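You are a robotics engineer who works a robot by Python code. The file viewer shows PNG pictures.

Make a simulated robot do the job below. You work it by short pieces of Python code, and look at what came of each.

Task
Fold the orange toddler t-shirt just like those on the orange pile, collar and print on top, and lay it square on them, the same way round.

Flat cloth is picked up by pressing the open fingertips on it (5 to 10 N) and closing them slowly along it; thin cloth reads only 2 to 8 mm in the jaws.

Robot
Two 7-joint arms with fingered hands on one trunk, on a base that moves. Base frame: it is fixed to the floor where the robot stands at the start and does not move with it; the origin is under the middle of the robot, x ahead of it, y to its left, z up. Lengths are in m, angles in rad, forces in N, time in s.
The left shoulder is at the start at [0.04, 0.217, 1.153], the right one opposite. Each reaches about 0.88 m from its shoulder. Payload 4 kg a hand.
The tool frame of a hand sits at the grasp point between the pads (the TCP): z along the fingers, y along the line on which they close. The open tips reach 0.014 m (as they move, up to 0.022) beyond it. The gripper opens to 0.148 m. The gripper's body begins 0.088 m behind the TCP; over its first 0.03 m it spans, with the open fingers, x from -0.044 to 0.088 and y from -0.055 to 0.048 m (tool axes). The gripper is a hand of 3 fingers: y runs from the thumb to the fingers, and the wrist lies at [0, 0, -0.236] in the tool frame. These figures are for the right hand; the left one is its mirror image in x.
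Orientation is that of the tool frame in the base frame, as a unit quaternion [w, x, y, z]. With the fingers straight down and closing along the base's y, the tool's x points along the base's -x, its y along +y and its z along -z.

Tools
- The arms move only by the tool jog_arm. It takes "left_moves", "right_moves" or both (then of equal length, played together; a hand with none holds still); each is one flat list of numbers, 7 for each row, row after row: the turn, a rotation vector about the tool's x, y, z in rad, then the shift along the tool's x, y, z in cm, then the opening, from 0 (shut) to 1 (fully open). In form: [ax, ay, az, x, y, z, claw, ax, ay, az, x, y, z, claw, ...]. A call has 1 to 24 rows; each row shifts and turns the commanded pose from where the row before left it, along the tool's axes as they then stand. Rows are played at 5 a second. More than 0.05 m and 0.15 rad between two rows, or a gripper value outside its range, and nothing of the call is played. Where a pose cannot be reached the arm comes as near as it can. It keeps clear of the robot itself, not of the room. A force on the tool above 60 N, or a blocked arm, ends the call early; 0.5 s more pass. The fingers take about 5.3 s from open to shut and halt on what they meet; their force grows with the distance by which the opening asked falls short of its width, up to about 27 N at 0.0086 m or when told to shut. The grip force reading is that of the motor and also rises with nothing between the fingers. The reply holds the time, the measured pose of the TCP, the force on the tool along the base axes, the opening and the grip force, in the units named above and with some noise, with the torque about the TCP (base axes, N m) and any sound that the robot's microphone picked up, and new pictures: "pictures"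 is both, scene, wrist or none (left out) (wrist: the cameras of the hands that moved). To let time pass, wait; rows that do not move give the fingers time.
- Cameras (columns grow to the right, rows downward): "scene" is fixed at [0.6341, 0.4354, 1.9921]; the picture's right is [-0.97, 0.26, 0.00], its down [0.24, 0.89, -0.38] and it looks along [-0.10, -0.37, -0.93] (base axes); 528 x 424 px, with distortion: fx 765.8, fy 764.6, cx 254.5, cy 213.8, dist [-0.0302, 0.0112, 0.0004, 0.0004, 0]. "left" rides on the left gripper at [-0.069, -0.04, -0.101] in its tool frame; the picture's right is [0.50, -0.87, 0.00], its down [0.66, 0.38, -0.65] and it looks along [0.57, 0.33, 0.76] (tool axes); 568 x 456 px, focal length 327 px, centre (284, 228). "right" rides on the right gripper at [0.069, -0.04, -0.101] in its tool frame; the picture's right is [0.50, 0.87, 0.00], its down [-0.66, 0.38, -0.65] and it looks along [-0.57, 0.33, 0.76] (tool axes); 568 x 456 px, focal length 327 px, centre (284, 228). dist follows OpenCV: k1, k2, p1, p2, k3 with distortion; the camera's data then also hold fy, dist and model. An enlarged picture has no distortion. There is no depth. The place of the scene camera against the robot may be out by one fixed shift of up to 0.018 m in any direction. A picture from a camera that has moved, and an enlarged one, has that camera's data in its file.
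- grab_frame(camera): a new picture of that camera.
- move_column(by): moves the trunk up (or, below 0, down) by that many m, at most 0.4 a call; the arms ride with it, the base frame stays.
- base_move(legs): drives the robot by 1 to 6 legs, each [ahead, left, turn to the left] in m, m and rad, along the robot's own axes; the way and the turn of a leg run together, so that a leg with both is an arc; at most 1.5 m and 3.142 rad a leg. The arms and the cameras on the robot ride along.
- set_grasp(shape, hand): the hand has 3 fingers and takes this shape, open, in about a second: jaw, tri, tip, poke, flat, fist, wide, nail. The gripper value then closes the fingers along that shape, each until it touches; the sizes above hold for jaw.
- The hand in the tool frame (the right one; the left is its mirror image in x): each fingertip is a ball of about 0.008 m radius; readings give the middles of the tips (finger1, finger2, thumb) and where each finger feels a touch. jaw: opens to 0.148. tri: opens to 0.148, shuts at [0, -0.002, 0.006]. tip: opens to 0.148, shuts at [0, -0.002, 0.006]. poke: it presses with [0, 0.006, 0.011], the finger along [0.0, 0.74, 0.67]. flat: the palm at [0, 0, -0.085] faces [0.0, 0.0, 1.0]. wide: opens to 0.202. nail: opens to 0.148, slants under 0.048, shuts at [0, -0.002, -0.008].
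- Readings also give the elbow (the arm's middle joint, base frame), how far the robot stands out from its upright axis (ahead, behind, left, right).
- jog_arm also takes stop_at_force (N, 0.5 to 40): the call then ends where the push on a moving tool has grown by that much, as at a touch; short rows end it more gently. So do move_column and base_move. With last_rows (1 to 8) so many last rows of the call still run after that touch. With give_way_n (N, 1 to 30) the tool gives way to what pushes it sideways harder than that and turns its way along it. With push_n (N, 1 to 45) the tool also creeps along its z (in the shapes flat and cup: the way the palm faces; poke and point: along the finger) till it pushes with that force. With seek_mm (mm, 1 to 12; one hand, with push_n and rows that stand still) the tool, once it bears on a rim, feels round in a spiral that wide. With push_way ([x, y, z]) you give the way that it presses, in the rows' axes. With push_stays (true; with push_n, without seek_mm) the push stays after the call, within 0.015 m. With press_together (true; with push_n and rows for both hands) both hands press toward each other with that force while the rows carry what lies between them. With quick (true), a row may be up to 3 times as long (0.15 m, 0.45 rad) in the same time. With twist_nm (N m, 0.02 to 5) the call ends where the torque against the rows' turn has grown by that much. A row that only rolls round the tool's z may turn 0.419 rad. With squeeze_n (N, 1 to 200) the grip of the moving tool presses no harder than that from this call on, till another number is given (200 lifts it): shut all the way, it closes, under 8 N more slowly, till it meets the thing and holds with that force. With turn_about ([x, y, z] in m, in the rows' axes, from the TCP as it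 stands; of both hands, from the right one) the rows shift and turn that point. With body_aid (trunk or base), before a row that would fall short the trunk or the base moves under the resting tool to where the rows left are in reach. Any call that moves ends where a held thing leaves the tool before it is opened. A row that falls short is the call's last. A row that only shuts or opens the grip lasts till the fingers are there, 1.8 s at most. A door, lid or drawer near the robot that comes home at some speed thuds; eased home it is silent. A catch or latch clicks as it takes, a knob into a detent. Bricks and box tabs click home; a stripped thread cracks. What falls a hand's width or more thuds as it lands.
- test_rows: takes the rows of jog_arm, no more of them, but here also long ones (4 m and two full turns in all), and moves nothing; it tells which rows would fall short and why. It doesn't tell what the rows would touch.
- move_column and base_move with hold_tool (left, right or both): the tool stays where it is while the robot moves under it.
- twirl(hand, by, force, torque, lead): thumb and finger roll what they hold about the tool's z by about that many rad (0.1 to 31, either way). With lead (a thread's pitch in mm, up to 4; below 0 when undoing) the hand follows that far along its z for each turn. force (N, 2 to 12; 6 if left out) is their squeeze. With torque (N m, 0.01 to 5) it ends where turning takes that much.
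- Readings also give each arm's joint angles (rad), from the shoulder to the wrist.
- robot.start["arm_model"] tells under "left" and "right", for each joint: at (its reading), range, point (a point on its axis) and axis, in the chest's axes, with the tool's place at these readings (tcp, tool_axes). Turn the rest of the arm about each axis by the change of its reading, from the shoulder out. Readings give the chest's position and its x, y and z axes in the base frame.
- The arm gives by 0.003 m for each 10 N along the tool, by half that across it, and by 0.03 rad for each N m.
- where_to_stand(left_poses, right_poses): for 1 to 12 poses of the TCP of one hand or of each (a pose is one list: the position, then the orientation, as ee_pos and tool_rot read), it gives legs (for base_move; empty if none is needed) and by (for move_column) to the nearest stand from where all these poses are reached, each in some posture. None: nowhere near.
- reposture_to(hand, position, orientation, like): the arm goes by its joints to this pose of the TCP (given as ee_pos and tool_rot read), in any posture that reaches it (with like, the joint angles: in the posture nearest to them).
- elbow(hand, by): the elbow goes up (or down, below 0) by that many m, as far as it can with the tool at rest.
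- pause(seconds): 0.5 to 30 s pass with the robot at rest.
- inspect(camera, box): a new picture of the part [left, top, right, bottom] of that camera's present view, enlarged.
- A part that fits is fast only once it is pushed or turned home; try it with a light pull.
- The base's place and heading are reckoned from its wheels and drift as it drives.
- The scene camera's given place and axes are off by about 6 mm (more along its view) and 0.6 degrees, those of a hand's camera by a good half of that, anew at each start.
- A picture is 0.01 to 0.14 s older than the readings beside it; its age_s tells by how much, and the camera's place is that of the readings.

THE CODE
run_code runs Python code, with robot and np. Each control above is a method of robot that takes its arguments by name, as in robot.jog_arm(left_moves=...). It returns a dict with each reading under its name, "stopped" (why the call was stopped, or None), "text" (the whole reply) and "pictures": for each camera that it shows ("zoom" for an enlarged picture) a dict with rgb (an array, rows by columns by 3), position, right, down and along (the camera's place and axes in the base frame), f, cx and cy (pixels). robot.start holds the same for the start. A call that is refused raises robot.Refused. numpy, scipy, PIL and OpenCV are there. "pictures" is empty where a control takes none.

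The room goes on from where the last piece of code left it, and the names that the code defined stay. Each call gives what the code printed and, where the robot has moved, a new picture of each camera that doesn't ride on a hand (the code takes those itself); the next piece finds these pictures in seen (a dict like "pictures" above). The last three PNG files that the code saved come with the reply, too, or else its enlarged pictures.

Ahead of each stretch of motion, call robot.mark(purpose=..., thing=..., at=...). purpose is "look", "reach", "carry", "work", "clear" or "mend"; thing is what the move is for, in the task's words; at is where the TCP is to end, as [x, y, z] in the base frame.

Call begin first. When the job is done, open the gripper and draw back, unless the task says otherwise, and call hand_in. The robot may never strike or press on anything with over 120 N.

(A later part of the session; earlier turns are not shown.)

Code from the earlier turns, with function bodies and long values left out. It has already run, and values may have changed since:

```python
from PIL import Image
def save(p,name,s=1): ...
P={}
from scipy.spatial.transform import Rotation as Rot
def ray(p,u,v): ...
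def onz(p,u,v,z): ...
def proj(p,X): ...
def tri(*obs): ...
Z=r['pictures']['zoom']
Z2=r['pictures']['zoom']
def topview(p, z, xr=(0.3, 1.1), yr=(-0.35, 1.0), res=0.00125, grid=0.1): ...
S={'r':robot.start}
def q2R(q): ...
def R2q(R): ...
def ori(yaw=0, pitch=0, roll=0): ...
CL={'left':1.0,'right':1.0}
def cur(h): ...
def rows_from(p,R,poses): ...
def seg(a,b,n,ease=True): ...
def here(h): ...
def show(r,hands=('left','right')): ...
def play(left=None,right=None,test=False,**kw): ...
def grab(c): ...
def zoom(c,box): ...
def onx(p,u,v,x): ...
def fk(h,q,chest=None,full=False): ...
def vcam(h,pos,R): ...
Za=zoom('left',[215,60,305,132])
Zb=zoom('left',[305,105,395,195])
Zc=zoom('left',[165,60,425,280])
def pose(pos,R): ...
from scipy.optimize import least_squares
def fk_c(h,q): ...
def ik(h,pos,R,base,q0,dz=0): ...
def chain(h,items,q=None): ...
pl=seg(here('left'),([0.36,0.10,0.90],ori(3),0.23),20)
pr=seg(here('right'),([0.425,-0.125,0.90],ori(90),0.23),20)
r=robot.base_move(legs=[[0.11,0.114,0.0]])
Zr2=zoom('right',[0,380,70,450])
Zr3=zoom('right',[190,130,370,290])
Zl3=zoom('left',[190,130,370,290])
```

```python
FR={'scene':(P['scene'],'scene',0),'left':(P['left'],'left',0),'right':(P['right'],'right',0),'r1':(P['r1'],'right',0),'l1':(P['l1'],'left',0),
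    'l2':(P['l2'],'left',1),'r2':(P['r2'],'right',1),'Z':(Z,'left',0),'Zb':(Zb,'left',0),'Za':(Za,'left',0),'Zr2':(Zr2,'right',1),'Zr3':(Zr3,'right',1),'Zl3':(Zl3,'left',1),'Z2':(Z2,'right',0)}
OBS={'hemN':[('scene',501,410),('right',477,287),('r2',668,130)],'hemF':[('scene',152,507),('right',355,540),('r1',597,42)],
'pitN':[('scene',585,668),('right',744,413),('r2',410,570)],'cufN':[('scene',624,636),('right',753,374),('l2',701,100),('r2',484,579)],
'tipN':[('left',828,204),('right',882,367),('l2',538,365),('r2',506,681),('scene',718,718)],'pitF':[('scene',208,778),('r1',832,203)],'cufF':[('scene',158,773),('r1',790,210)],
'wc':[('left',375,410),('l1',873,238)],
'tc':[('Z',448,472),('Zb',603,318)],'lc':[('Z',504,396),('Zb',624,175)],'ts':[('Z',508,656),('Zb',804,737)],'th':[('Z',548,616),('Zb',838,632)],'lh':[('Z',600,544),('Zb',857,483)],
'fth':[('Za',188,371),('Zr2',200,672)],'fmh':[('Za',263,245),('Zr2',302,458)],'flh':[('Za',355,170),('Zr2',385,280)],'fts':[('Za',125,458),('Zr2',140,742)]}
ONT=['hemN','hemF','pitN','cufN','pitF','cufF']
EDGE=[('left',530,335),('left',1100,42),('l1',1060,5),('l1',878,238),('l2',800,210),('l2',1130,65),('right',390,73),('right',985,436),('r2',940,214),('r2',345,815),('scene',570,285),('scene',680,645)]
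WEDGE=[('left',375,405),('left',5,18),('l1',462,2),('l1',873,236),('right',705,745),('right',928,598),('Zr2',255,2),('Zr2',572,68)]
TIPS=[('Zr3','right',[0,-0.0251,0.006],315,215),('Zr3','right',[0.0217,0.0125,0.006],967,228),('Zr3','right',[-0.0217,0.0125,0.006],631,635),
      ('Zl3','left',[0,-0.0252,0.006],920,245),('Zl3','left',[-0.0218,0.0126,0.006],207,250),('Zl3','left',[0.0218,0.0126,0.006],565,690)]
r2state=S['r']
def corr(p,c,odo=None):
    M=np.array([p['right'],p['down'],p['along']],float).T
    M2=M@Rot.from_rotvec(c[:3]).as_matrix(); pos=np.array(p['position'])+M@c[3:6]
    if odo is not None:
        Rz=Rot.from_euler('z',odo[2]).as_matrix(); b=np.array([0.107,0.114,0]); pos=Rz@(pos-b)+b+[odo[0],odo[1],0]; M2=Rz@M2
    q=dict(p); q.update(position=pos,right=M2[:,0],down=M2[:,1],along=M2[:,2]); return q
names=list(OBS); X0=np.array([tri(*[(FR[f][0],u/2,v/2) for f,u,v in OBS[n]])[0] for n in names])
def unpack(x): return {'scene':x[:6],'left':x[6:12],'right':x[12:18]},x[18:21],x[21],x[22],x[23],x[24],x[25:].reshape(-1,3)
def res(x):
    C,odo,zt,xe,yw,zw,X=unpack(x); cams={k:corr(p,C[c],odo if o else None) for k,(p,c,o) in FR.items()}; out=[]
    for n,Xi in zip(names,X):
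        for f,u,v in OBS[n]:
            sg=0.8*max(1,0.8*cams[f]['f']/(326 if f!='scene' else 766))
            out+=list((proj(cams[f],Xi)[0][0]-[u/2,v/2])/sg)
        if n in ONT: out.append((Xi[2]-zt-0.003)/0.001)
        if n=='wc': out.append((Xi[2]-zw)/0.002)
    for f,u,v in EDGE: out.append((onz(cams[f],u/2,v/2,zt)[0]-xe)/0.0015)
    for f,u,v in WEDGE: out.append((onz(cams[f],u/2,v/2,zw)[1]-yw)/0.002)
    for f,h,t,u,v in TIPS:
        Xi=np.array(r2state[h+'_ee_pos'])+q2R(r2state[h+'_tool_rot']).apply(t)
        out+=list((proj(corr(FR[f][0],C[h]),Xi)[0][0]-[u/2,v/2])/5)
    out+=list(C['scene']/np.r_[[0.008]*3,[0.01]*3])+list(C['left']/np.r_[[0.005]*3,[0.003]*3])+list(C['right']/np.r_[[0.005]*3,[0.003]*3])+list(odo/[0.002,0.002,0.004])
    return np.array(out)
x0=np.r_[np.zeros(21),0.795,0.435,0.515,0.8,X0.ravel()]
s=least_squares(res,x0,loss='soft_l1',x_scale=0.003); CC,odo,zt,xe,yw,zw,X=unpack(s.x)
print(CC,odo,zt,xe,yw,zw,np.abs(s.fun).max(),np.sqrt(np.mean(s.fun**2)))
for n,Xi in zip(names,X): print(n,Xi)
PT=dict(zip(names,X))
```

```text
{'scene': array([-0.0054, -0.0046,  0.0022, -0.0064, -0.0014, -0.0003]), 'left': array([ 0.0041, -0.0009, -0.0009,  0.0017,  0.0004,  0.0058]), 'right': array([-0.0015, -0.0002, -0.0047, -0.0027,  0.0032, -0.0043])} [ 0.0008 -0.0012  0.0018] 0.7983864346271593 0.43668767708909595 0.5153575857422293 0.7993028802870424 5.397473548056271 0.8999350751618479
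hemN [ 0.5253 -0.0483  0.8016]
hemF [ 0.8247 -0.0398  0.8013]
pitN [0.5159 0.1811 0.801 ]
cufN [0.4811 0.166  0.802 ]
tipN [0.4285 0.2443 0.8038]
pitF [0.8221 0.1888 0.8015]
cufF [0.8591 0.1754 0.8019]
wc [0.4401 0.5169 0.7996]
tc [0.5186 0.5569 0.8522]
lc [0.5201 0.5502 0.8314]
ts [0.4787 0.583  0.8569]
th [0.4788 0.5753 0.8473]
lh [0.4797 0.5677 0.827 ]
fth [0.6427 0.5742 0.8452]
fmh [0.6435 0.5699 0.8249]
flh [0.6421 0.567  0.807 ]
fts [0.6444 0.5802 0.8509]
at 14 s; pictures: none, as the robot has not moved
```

```python
ZT=0.798
def cg(c): return corr(grab(c),CC[c])
def cz(c,box): return corr(zoom(c,box),CC[c])
Zcc=corr(Zc,CC['left'])
for nm,u,v in [('far shoulder',277,152),('far collar',452,127),('near collar',808,316),('near shoulder',892,487),('near fold',572,857),('far fold',108,668),('far side',205,310),('near side',760,665),('mid fold',330,785)]:
    print('  ',nm,onz(Zcc,u/2,v/2,0.852))
z2=corr(Z2,CC['right'])
for nm,u,v in [('collarN',466,304),('collarF',402,355),('shN',491,247),('shF',335,382)]: print(nm,onz(z2,u,v,0.801))
print('tipF',onz(corr(P['r1'],CC['right']),818/2,265/2,0.801))
l2=corr(P['l2'],CC['left']); r2=corr(P['r2'],CC['right'])
print('hem',onz(r2,334,65,0.801),'side',onz(r2,265,176,0.801),'cufflow',onz(l2,350.5,50,0.801),'tip',onz(l2,269,182.5,0.801),onz(l2,283,160,0.801))
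a=topview(l2,0.801,xr=(0.40,0.60),yr=(0.12,0.34),res=0.0004,grid=0.02); b=topview(r2,0.801,xr=(0.45,0.65),yr=(-0.1,0.12),res=0.0004,grid=0.02)
Image.fromarray(np.hstack([a[:499],b[:499]])).save('ab.png')
```

```text
far shoulder [0.6441 0.5803 0.852 ]
   far collar [0.6104 0.5569 0.852 ]
   near collar [0.5192 0.5571 0.852 ]
   near shoulder [0.4773 0.5847 0.852 ]
   near fold [0.4885 0.7416 0.852 ]
   far fold [0.642  0.7466 0.852 ]
   far side [0.6481 0.6243 0.852 ]
   near side [0.4768 0.6479 0.852 ]
   mid fold [0.5669 0.7546 0.852 ]
collarN [0.6127 0.3522 0.801 ]
collarF [0.7129 0.352  0.801 ]
shN [0.5406 0.3145 0.801 ]
shF [0.7934 0.3184 0.801 ]
tipF [0.9118 0.2557 0.801 ]
hem [ 0.5241 -0.0477  0.801 ] side [0.5231 0.0393 0.801 ] cufflow [0.4799 0.1666 0.801 ] tip [0.4264 0.2459 0.801 ] [0.4377 0.229  0.801 ]
at 14 s; pictures: ab.png
```

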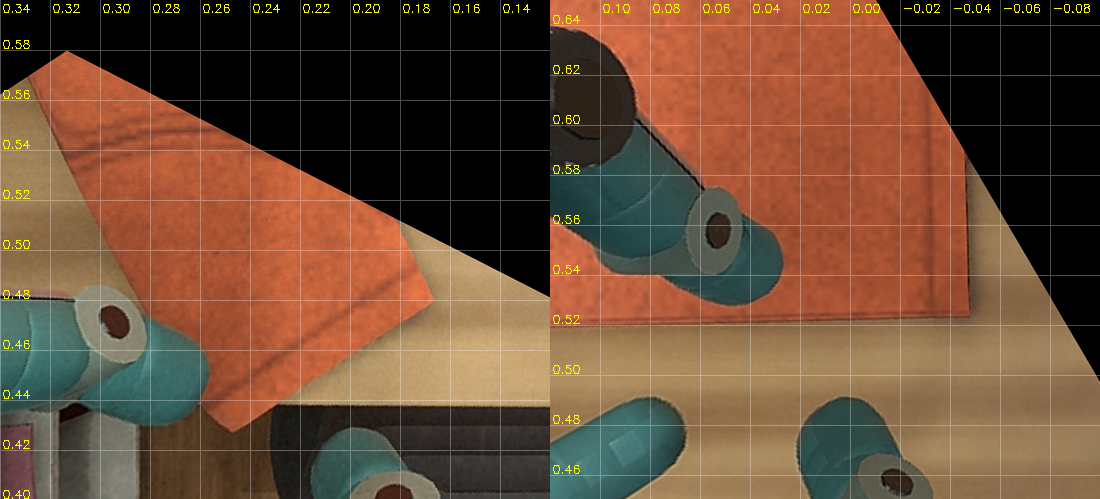

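```python
robot.mark(purpose="reach",thing="orange t-shirt, near sleeve and hem corner",at=[0.468,0.214,0.815])
GL=np.array([0.468,0.214,0.820]); GR=np.array([0.5395,-0.020,0.820])
r=play(left=seg(here('left'),(GL,ori(4),0.23),5),right=seg(here('right'),(GR,ori(91.5),0.23),5))
def still(c,n): return [0,0,0,0,0,0,c]*n
r=robot.jog_arm(left_moves=still(0.23,6),right_moves=still(0.23,6),push_n=7); S['r']=r; print(r['text'])
def wr(tag):
    P['l'+tag]=cg('left'); P['r'+tag]=cg('right'); P['s'+tag]=cg('scene')
    save(P['l'+tag],f'l{tag}.png',2); save(P['r'+tag],f'r{tag}.png',2)
wr('3')
```

```text
t 15.1 stopped: None
  left [0.4682 0.2142 0.8199] z [-0.  0. -1.] y [-0.07  1.    0.  ] F [0.1, -0.2, 0.1] w 0.0357 g 0.0 elb [0.461, 0.493, 1.059]
  right [ 0.5399 -0.0199  0.8196] z [-0. -0. -1.] y [-1.   -0.03  0.  ] F [-0.1, 0.2, 0.4] w 0.0341 g 0.1 elb [0.472, -0.277, 1.144]
time: 17.0
left_ee_pos: [0.4682, 0.2139, 0.8163]
left_tool_rot: [-0.001, -0.036, 0.999, -0.001]
left_wrist_force: [-0.4, 0.0, 8.4]
left_mean force: [-0.19, -0.03, 5.42]
left_ft_torque: [-0.02, 0.13, 0.01]
left_grip_width: 0.0338
left_gripper_force: 0.1
left_shape: jaw
left_fingertips: [[-0.0224, 0.0123, 0.0068], [0.0211, 0.0126, 0.0056], [-0.0002, -0.0243, 0.0064]]
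left_joint angles: [1.269, 0.545, -1.574, 2.208, -2.508, 1.943, -0.475]
left_elbow: [0.46, 0.494, 1.056]
right_ee_pos: [0.5401, -0.0197, 0.8163]
right_tool_rot: [-0.001, 0.717, -0.697, 0.001]
right_wrist_force: [-0.1, -0.4, 5.9]
right_mean force: [-0.19, -0.49, 5.37]
right_ft_torque: [0.06, 0.02, 0.01]
right_grip_width: 0.0338
right_gripper_force: 0.0
right_shape: jaw
right_fingertips: [[0.0203, 0.0137, 0.0058], [-0.0227, 0.0128, 0.0061], [-0.0009, -0.0248, 0.0061]]
right_joint angles: [1.56, 0.574, -1.899, 1.984, -2.162, 1.506, 0.974]
right_elbow: [0.471, -0.277, 1.141]
left joints allow a turn about the tool's z of: [3.142, -3.84]
right joints allow a turn about the tool's z of: [2.618, -4.189]
trunk travel left (down, up): [-0.324, 0.181]
robot x, y, heading: [0.1073, 0.1142, 0.0]
stands out: [0.5, 0.28, 0.44, 0.46]
chest position: [0.112, 0.1124, 1.153]
chest axes: [[1.0, 0.003, -0.0032], [-0.003, 1.0, 0.0001], [0.0032, -0.0001, 1.0]]
at 17 s; pictures: scene, l3.png, r3.png
```

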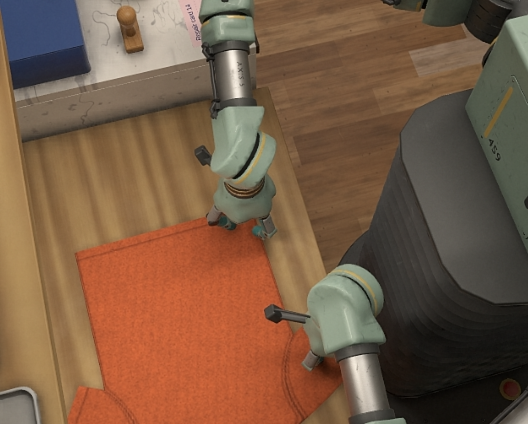

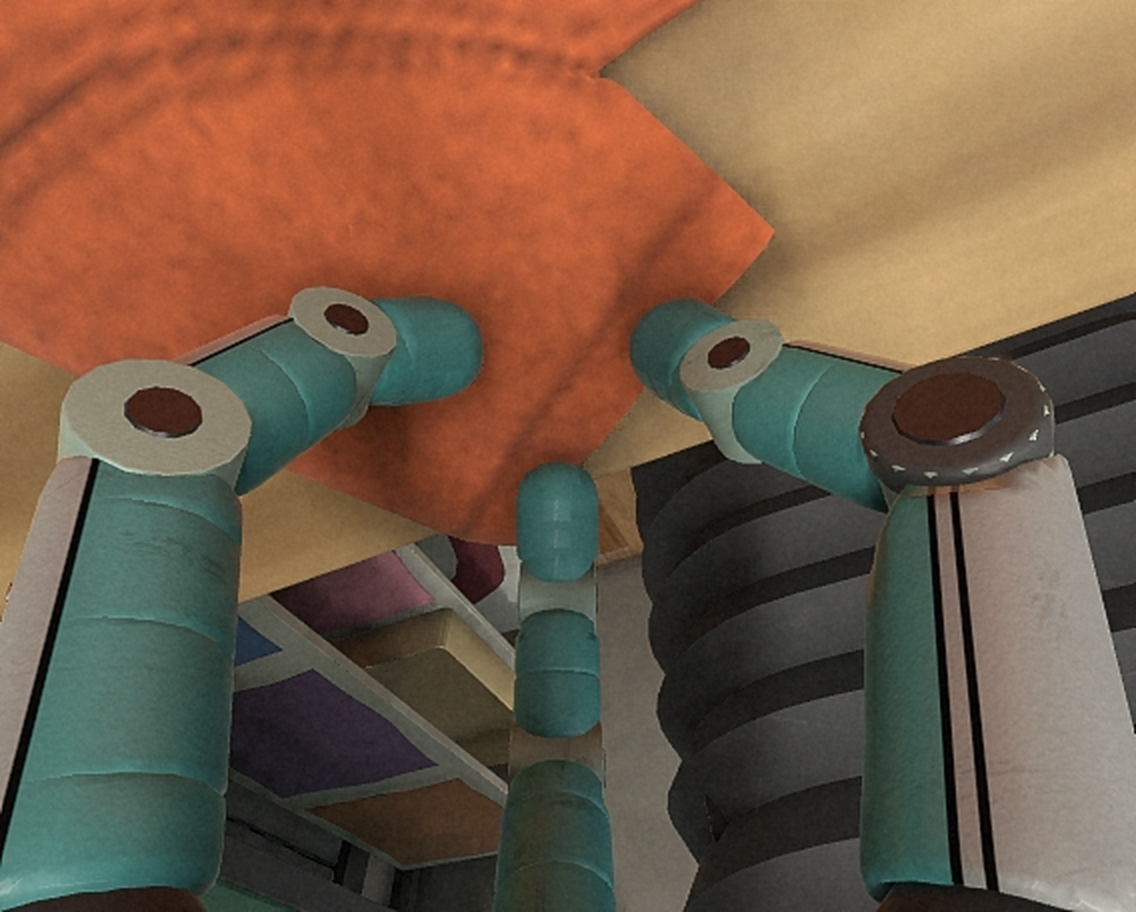

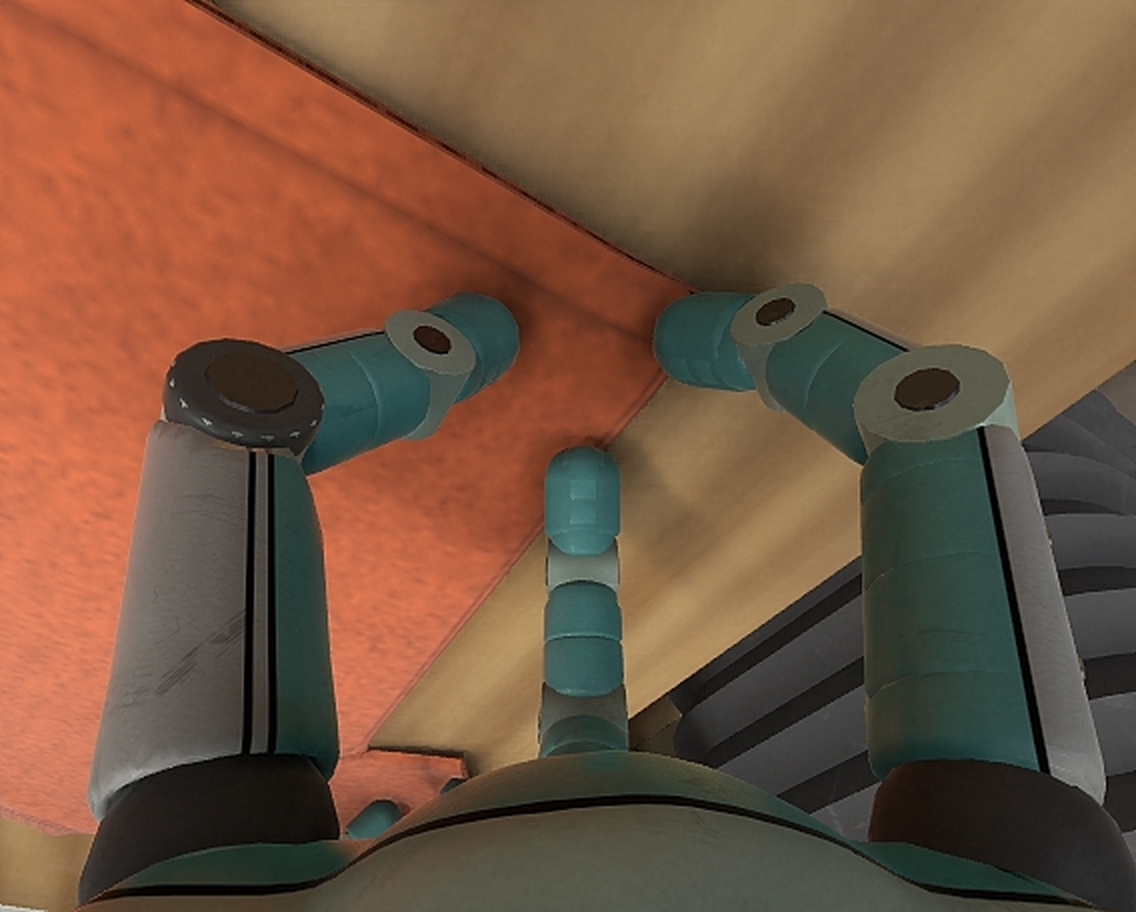

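```python
def pinch_rows(h,c0,shift,step=0.025):
    # shift: total base-frame shift of the TCP while closing
    R=cur(h)[1]; s=R.inv().apply(shift)*100; s[2]=0
    cs=list(np.arange(c0-step,0.075,-step)); rows=[]; prev=c0
    for c in cs:
        rows+=[0,0,0,*map(float,s*(prev-c)/c0),float(c)]; prev=c
    for i in range(2): rows+=[0,0,0,*map(float,s*prev/c0*0.3),0.0]
    rows+=still(0.0,3)
    return rows
robot.mark(purpose="reach",thing="orange t-shirt, near sleeve and hem corner",at=[0.481,0.223,0.816])
r=robot.jog_arm(left_moves=pinch_rows('left',0.23,[0.0135,0.009,0]),right_moves=pinch_rows('right',0.23,[0.016,0.007,0]),push_n=7); S['r']=r; CL.update(left=0,right=0); print(r['text'])
wr('4')
```

```text
time: 19.4
left_ee_pos: [0.4793, 0.222, 0.8124]
left_tool_rot: [-0.001, -0.035, 0.999, -0.002]
left_wrist_force: [-1.0, -1.1, 6.4]
left_mean force: [-1.15, -1.24, 7.33]
left_ft_torque: [-0.06, 0.02, -0.01]
left_grip_width: 0.0211
left_gripper_force: 26.5
left_shape: jaw
left_fingertips: [[-0.0085, 0.0042, 0.0009], [0.0074, 0.0039, 0.0006], [-0.0004, -0.0105, 0.0018]]
left_joint angles: [1.269, 0.569, -1.576, 2.175, -2.496, 1.915, -0.517]
left_elbow: [0.456, 0.502, 1.057]
right_ee_pos: [0.5537, -0.0133, 0.8129]
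right_tool_rot: [0.0, 0.716, -0.698, 0.0]
right_wrist_force: [-2.0, -0.8, 7.3]
right_mean force: [-1.99, -0.59, 7.02]
right_ft_torque: [-0.02, -0.09, 0.0]
right_grip_width: 0.0186
right_gripper_force: 27.3
right_shape: jaw
right_fingertips: [[0.007, 0.0036, 0.0013], [-0.0072, 0.0036, 0.0012], [-0.0002, -0.0096, 0.0019]]
right_joint angles: [1.553, 0.545, -1.894, 1.92, -2.143, 1.503, 0.939]
right_elbow: [0.476, -0.268, 1.138]
left joints allow a turn about the tool's z of: [3.142, -3.84]
right joints allow a turn about the tool's z of: [2.618, -4.014]
trunk travel left (down, up): [-0.324, 0.181]
robot x, y, heading: [0.1073, 0.1142, 0.0]
stands out: [0.51, 0.28, 0.45, 0.45]
chest position: [0.1119, 0.1123, 1.153]
chest axes: [[1.0, 0.003, -0.0031], [-0.003, 1.0, 0.0001], [0.0031, -0.0001, 1.0]]
at 19 s; pictures: scene, l4.png, r4.png
```

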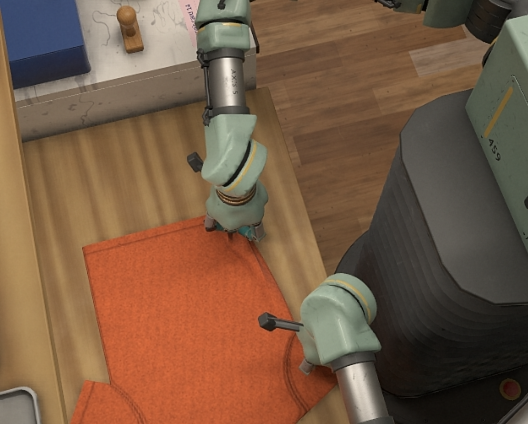

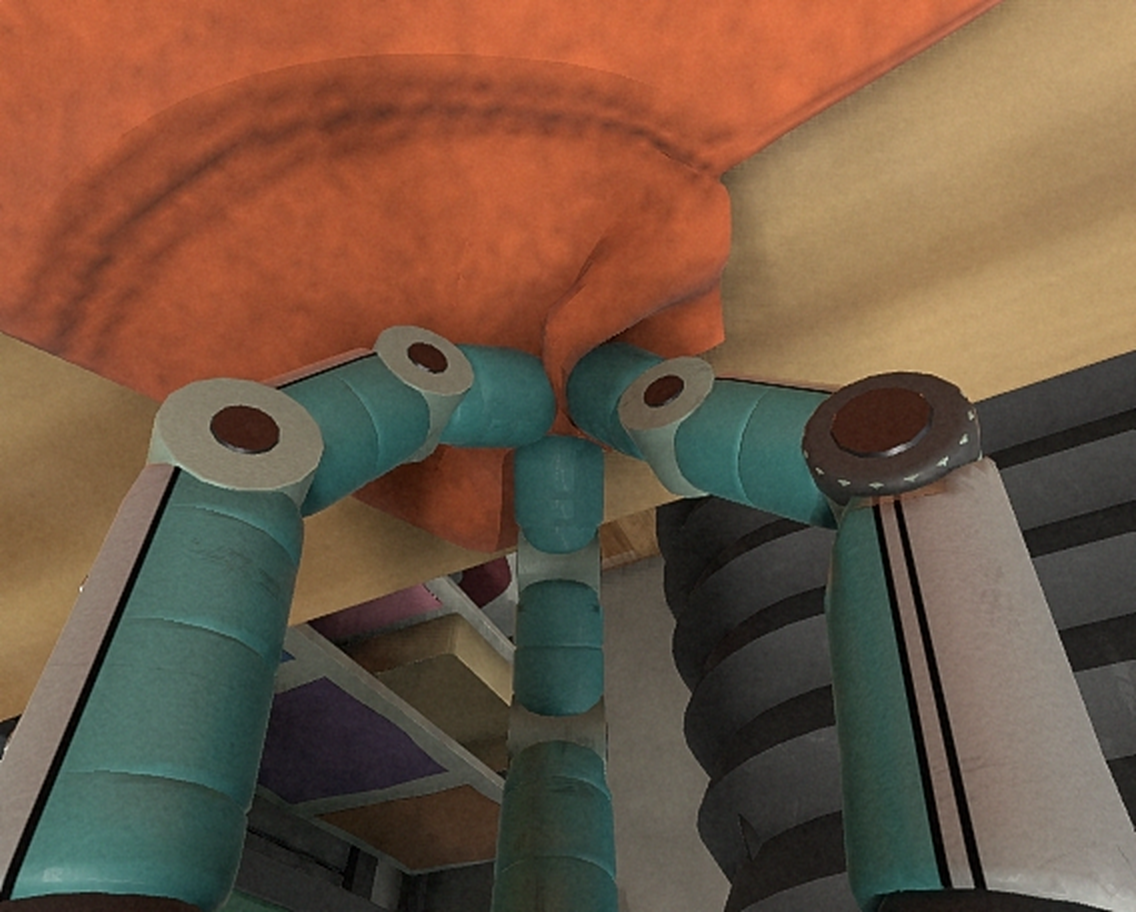

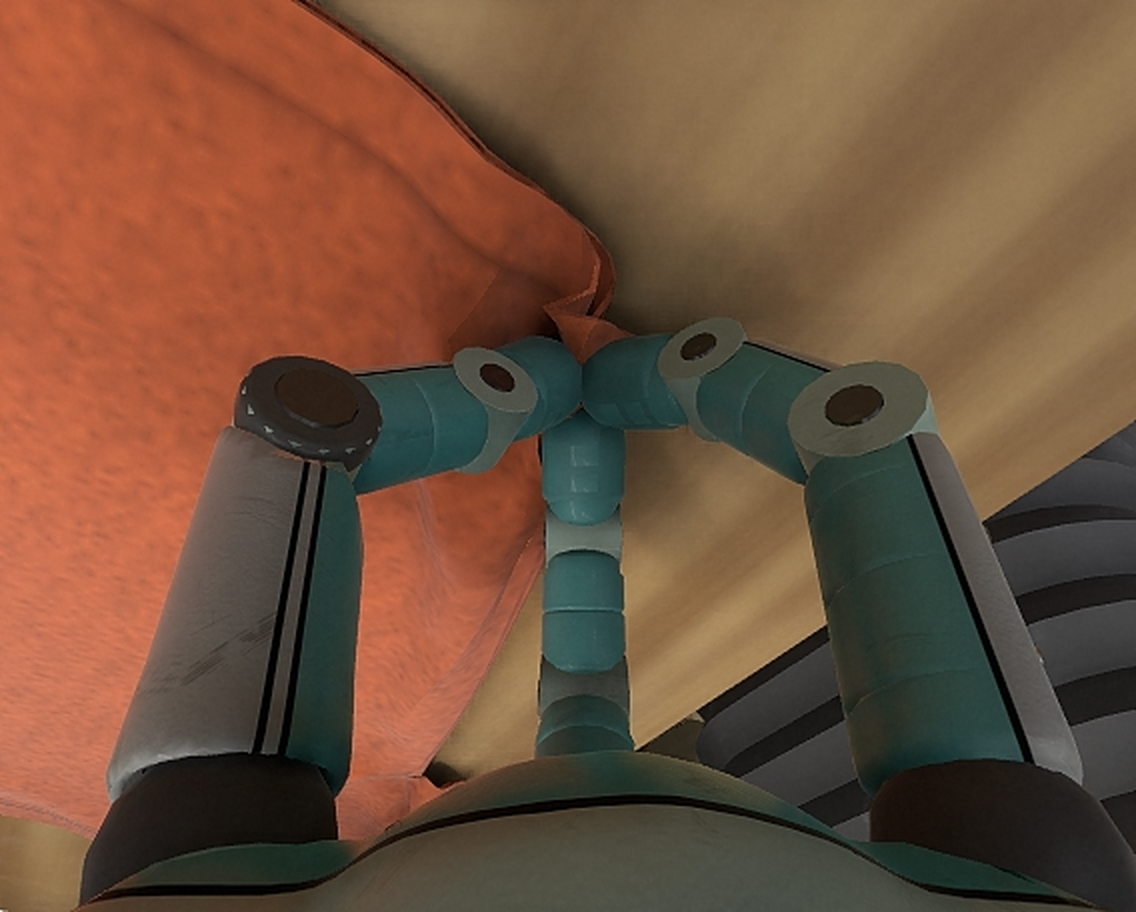

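```python
def sv(tag,z=0.801,xr=(0.40,0.92),yr=(-0.12,0.36),p=None):
    p=cg('scene') if p is None else p
    Image.fromarray(topview(p,z,xr=xr,yr=yr,res=0.0006,grid=0.05)).save(f'ts{tag}.png'); return p
sv('4')
s4=P['s4']; print(onz(s4,83,247,0.801),onz(s4,109,382,0.801))
save(zoom('right',[220,110,360,220]),'zr4.png',2); save(zoom('left',[220,110,380,240]),'zl4.png',2)
```

```text
[ 0.8118 -0.0487  0.801 ] [0.8121 0.1806 0.801 ]
at 19 s; pictures: ts4.png, zr4.png, zl4.png
```

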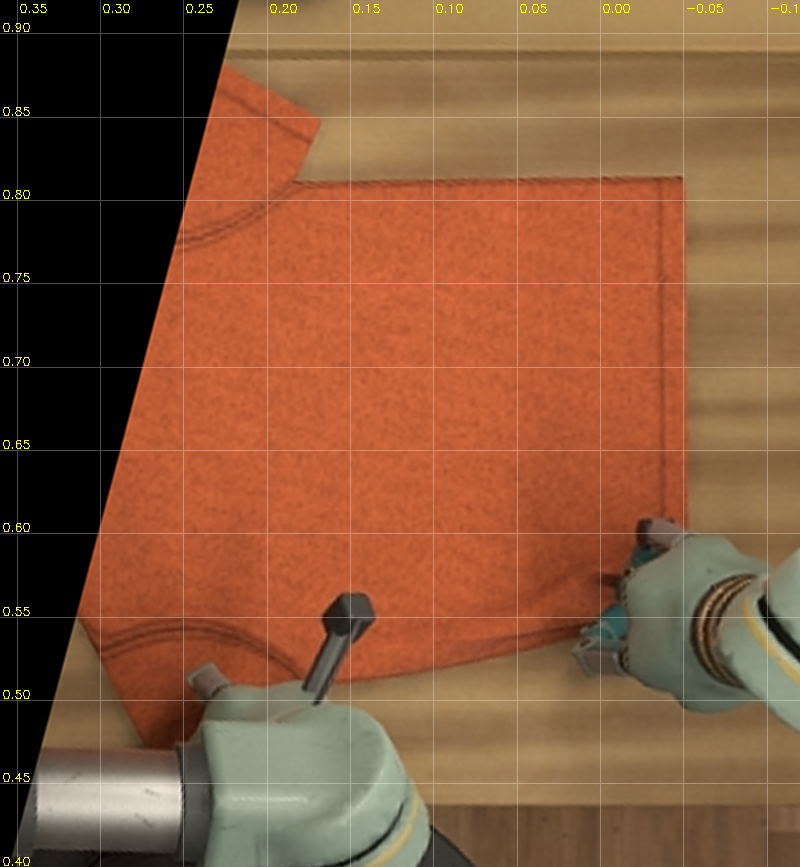

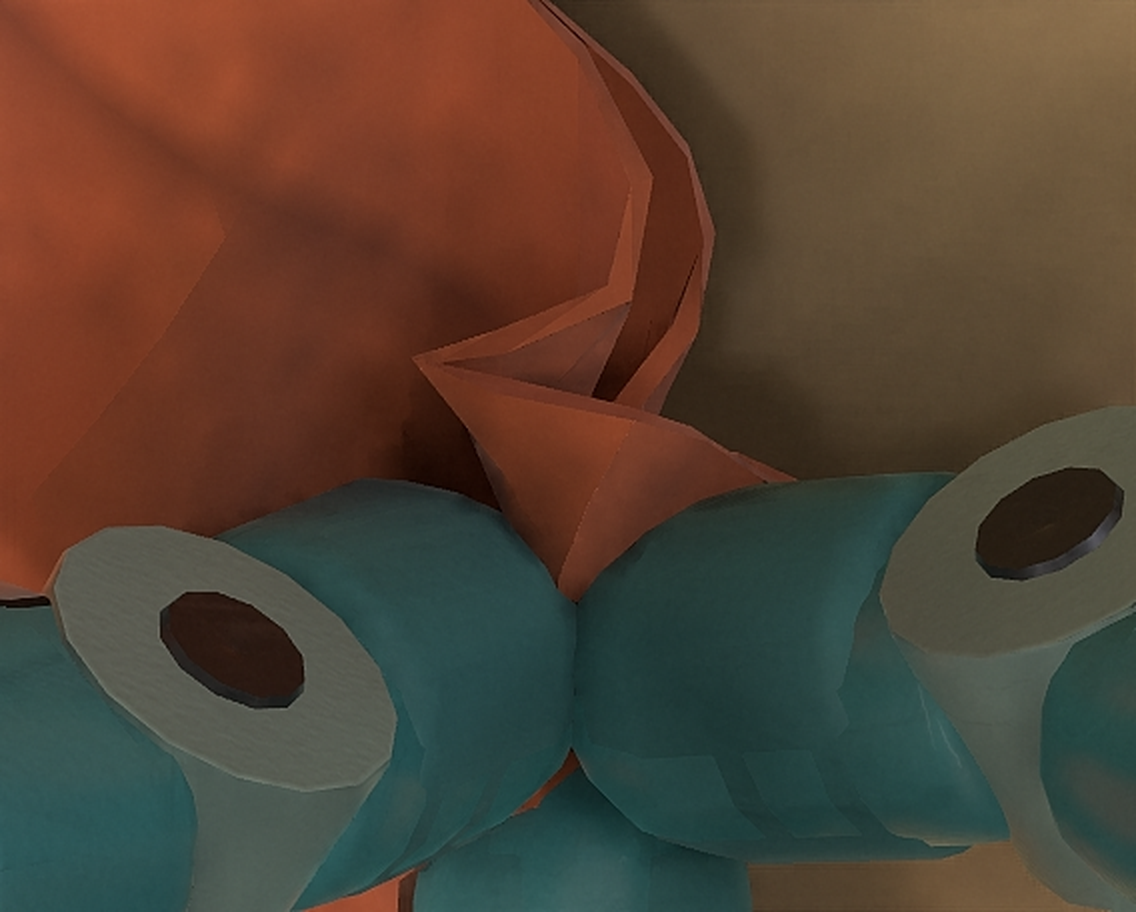

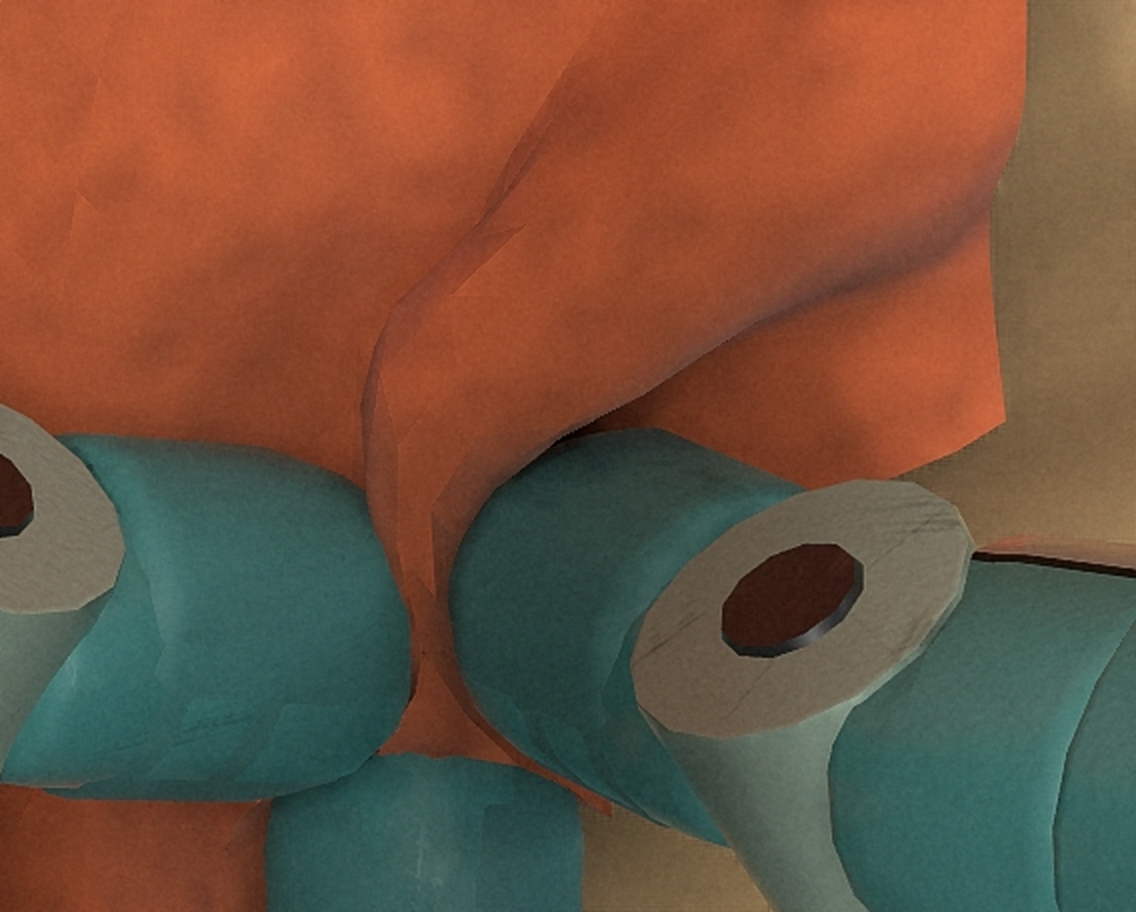

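```python
def arc(p0,p1,h,t0,t1,n,o0,o1,c=0.0):
    out=[]
    for t in np.linspace(t0,t1,n+1)[1:]:
        a=np.pi*t; s=(1-np.cos(a))/2
        p=np.array(p0)*(1-s)+np.array(p1)*s; p[2]+=h*np.sin(a)
        out.append((p,ori(*(np.array(o0)*(1-t)+np.array(o1)*t)),c))
    return out
L0=cur('left')[0]+[0,0,0.002]; R0p=cur('right')[0]+[0,0,0.002]
L1=np.array([0.683,0.210,0.828]); R1=np.array([0.619,-0.027,0.826])
oL=((4,0,0),(4,-20,0)); oR=((91.5,0,0),(91.5,-25,0))
play(left=arc(L0,L1,0.075,0,1,16,*oL),right=arc(R0p,R1,0.032,0,1,16,*oR),test=True)
robot.mark(purpose="work",thing="orange t-shirt, fold the near side in",at=L1.tolist())
r=play(left=arc(L0,L1,0.075,0,0.55,10,*oL),right=arc(R0p,R1,0.032,0,0.55,10,*oR))
wr('5')
```

```text
every row is in reach
left fingertips at the last pose, as now bent (base frame): [[0.69, 0.215, 0.822], [0.675, 0.214, 0.827], [0.683, 0.199, 0.823]]
right fingertips at the last pose, as now bent (base frame): [[0.615, -0.034, 0.824], [0.615, -0.02, 0.824], [0.626, -0.027, 0.818]]
t 22.0 stopped: None
  left [0.597  0.2149 0.8936] z [-0.19  0.   -0.98] y [-0.07  1.    0.01] F [-0.5, 0.2, -0.2] w 0.0167 g 26.5 elb [0.491, 0.454, 1.134]
  right [ 0.5913 -0.0213  0.8505] z [-0.24  0.   -0.97] y [-0.97 -0.03  0.24] F [-0.2, -0.2, 0.5] w 0.0183 g 26.7 elb [0.488, -0.242, 1.16]
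at 22 s; pictures: scene, l5.png, r5.png
```

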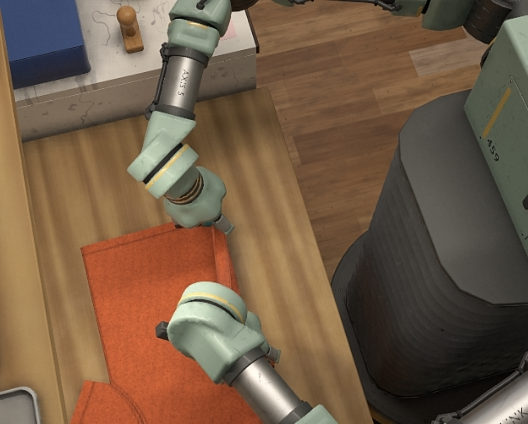

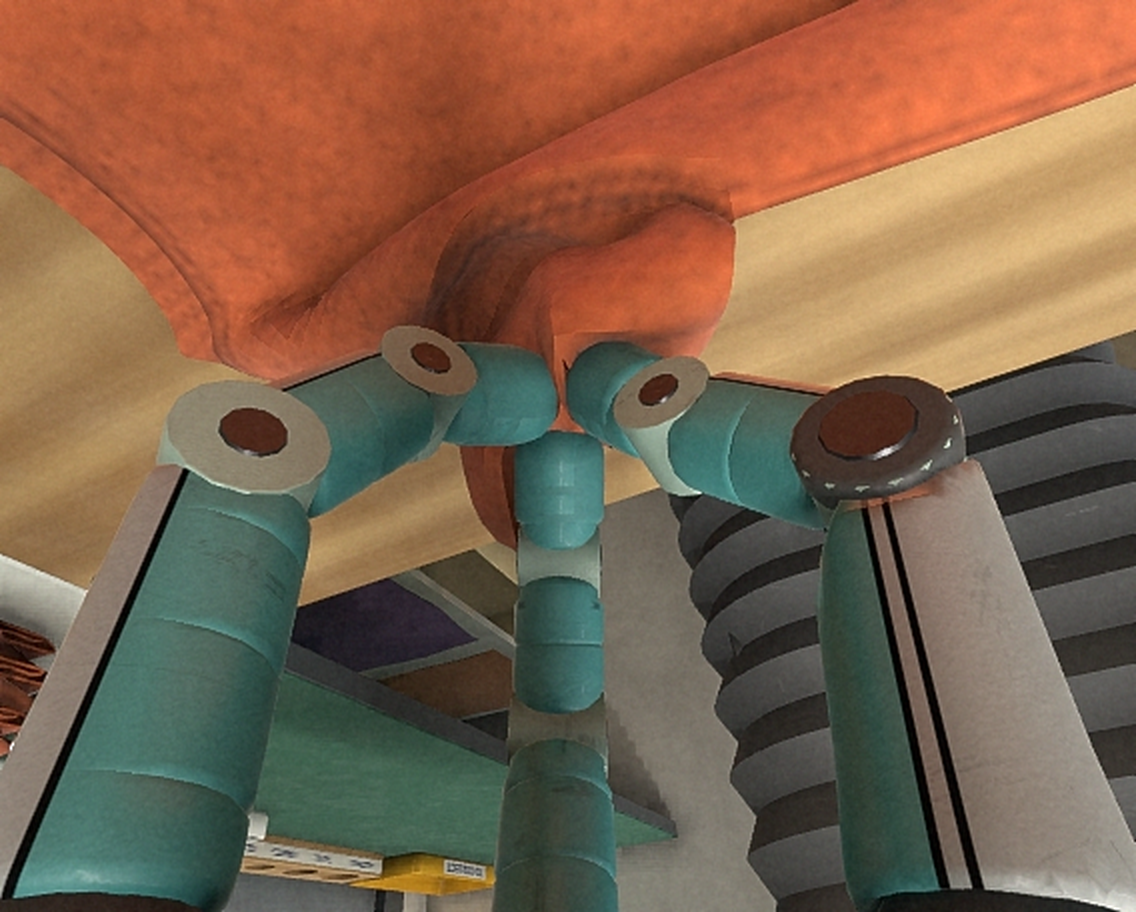

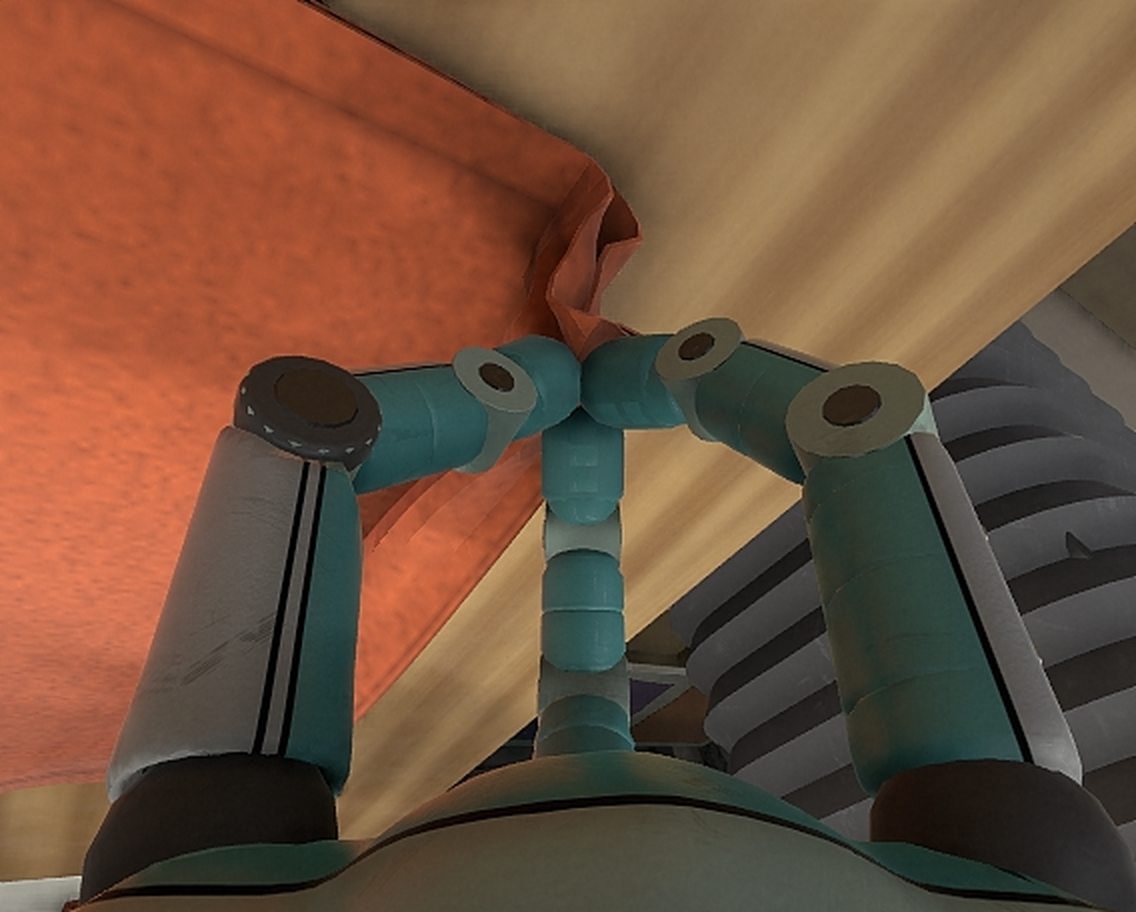

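```python
zs=cz('scene',[130,190,330,424]); save(zs,'zs5.png',2)
sv('5',p=zs,xr=(0.45,0.80),yr=(-0.1,0.33))
l5=P['l5']; r5=P['r5']; s5=P['s5']
print('armpit',tri((l5,734/2,220/2),(r5,362/2,718/2)))
for u,v in [(734,220),(1130,85)]: print([onz(l5,u/2,v/2,z).round(3).tolist() for z in(0.80,0.82,0.84)])
for u,v in [(362,718),(540,510)]: print([onz(r5,u/2,v/2,z).round(3).tolist() for z in(0.80,0.82,0.84)])
print(onz(s5,81,247,0.801),onz(s5,108,382,0.801))
```

```text
armpit (array([0.5736, 0.1701, 0.8314]), [0.004473467336929464, 0.004473467336929439])
[[0.557, 0.168, 0.8], [0.571, 0.17, 0.82], [0.585, 0.171, 0.84]]
[[0.545, 0.062, 0.8], [0.56, 0.076, 0.82], [0.576, 0.089, 0.84]]
[[0.542, 0.25, 0.8], [0.559, 0.203, 0.82], [0.575, 0.156, 0.84]]
[[0.541, 0.065, 0.8], [0.557, 0.044, 0.82], [0.574, 0.023, 0.84]]
[ 0.815  -0.0495  0.801 ] [0.8136 0.1802 0.801 ]
at 22 s; pictures: zs5.png, ts5.png
```

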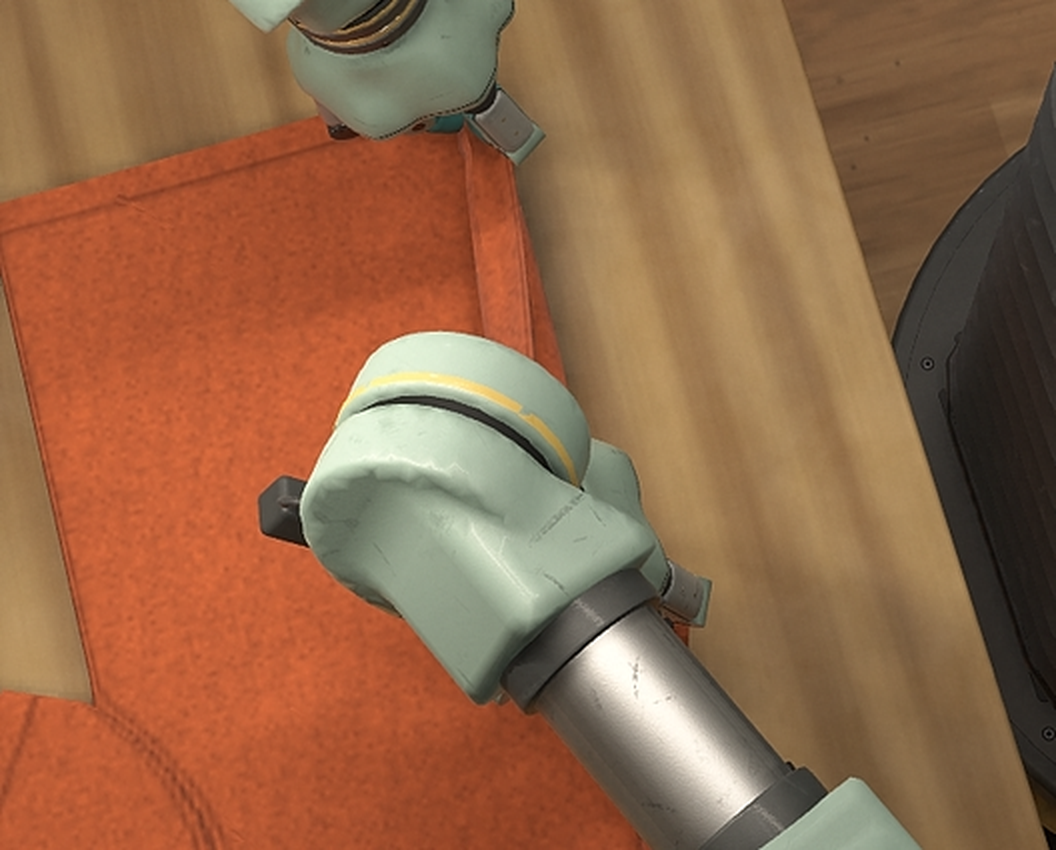

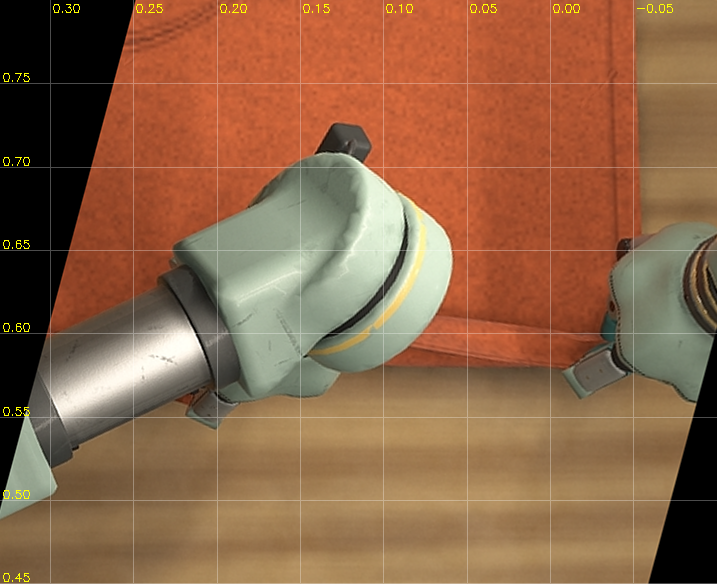

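```python
save(zoom('right',[230,60,370,190]),'zr5.png',2); save(zoom('right',[150,200,310,380]),'zr5b.png',2); save(zoom('left',[80,0,480,230]),'zl5.png',2)
```

```text
at 22 s; pictures: zr5.png, zr5b.png, zl5.png
```

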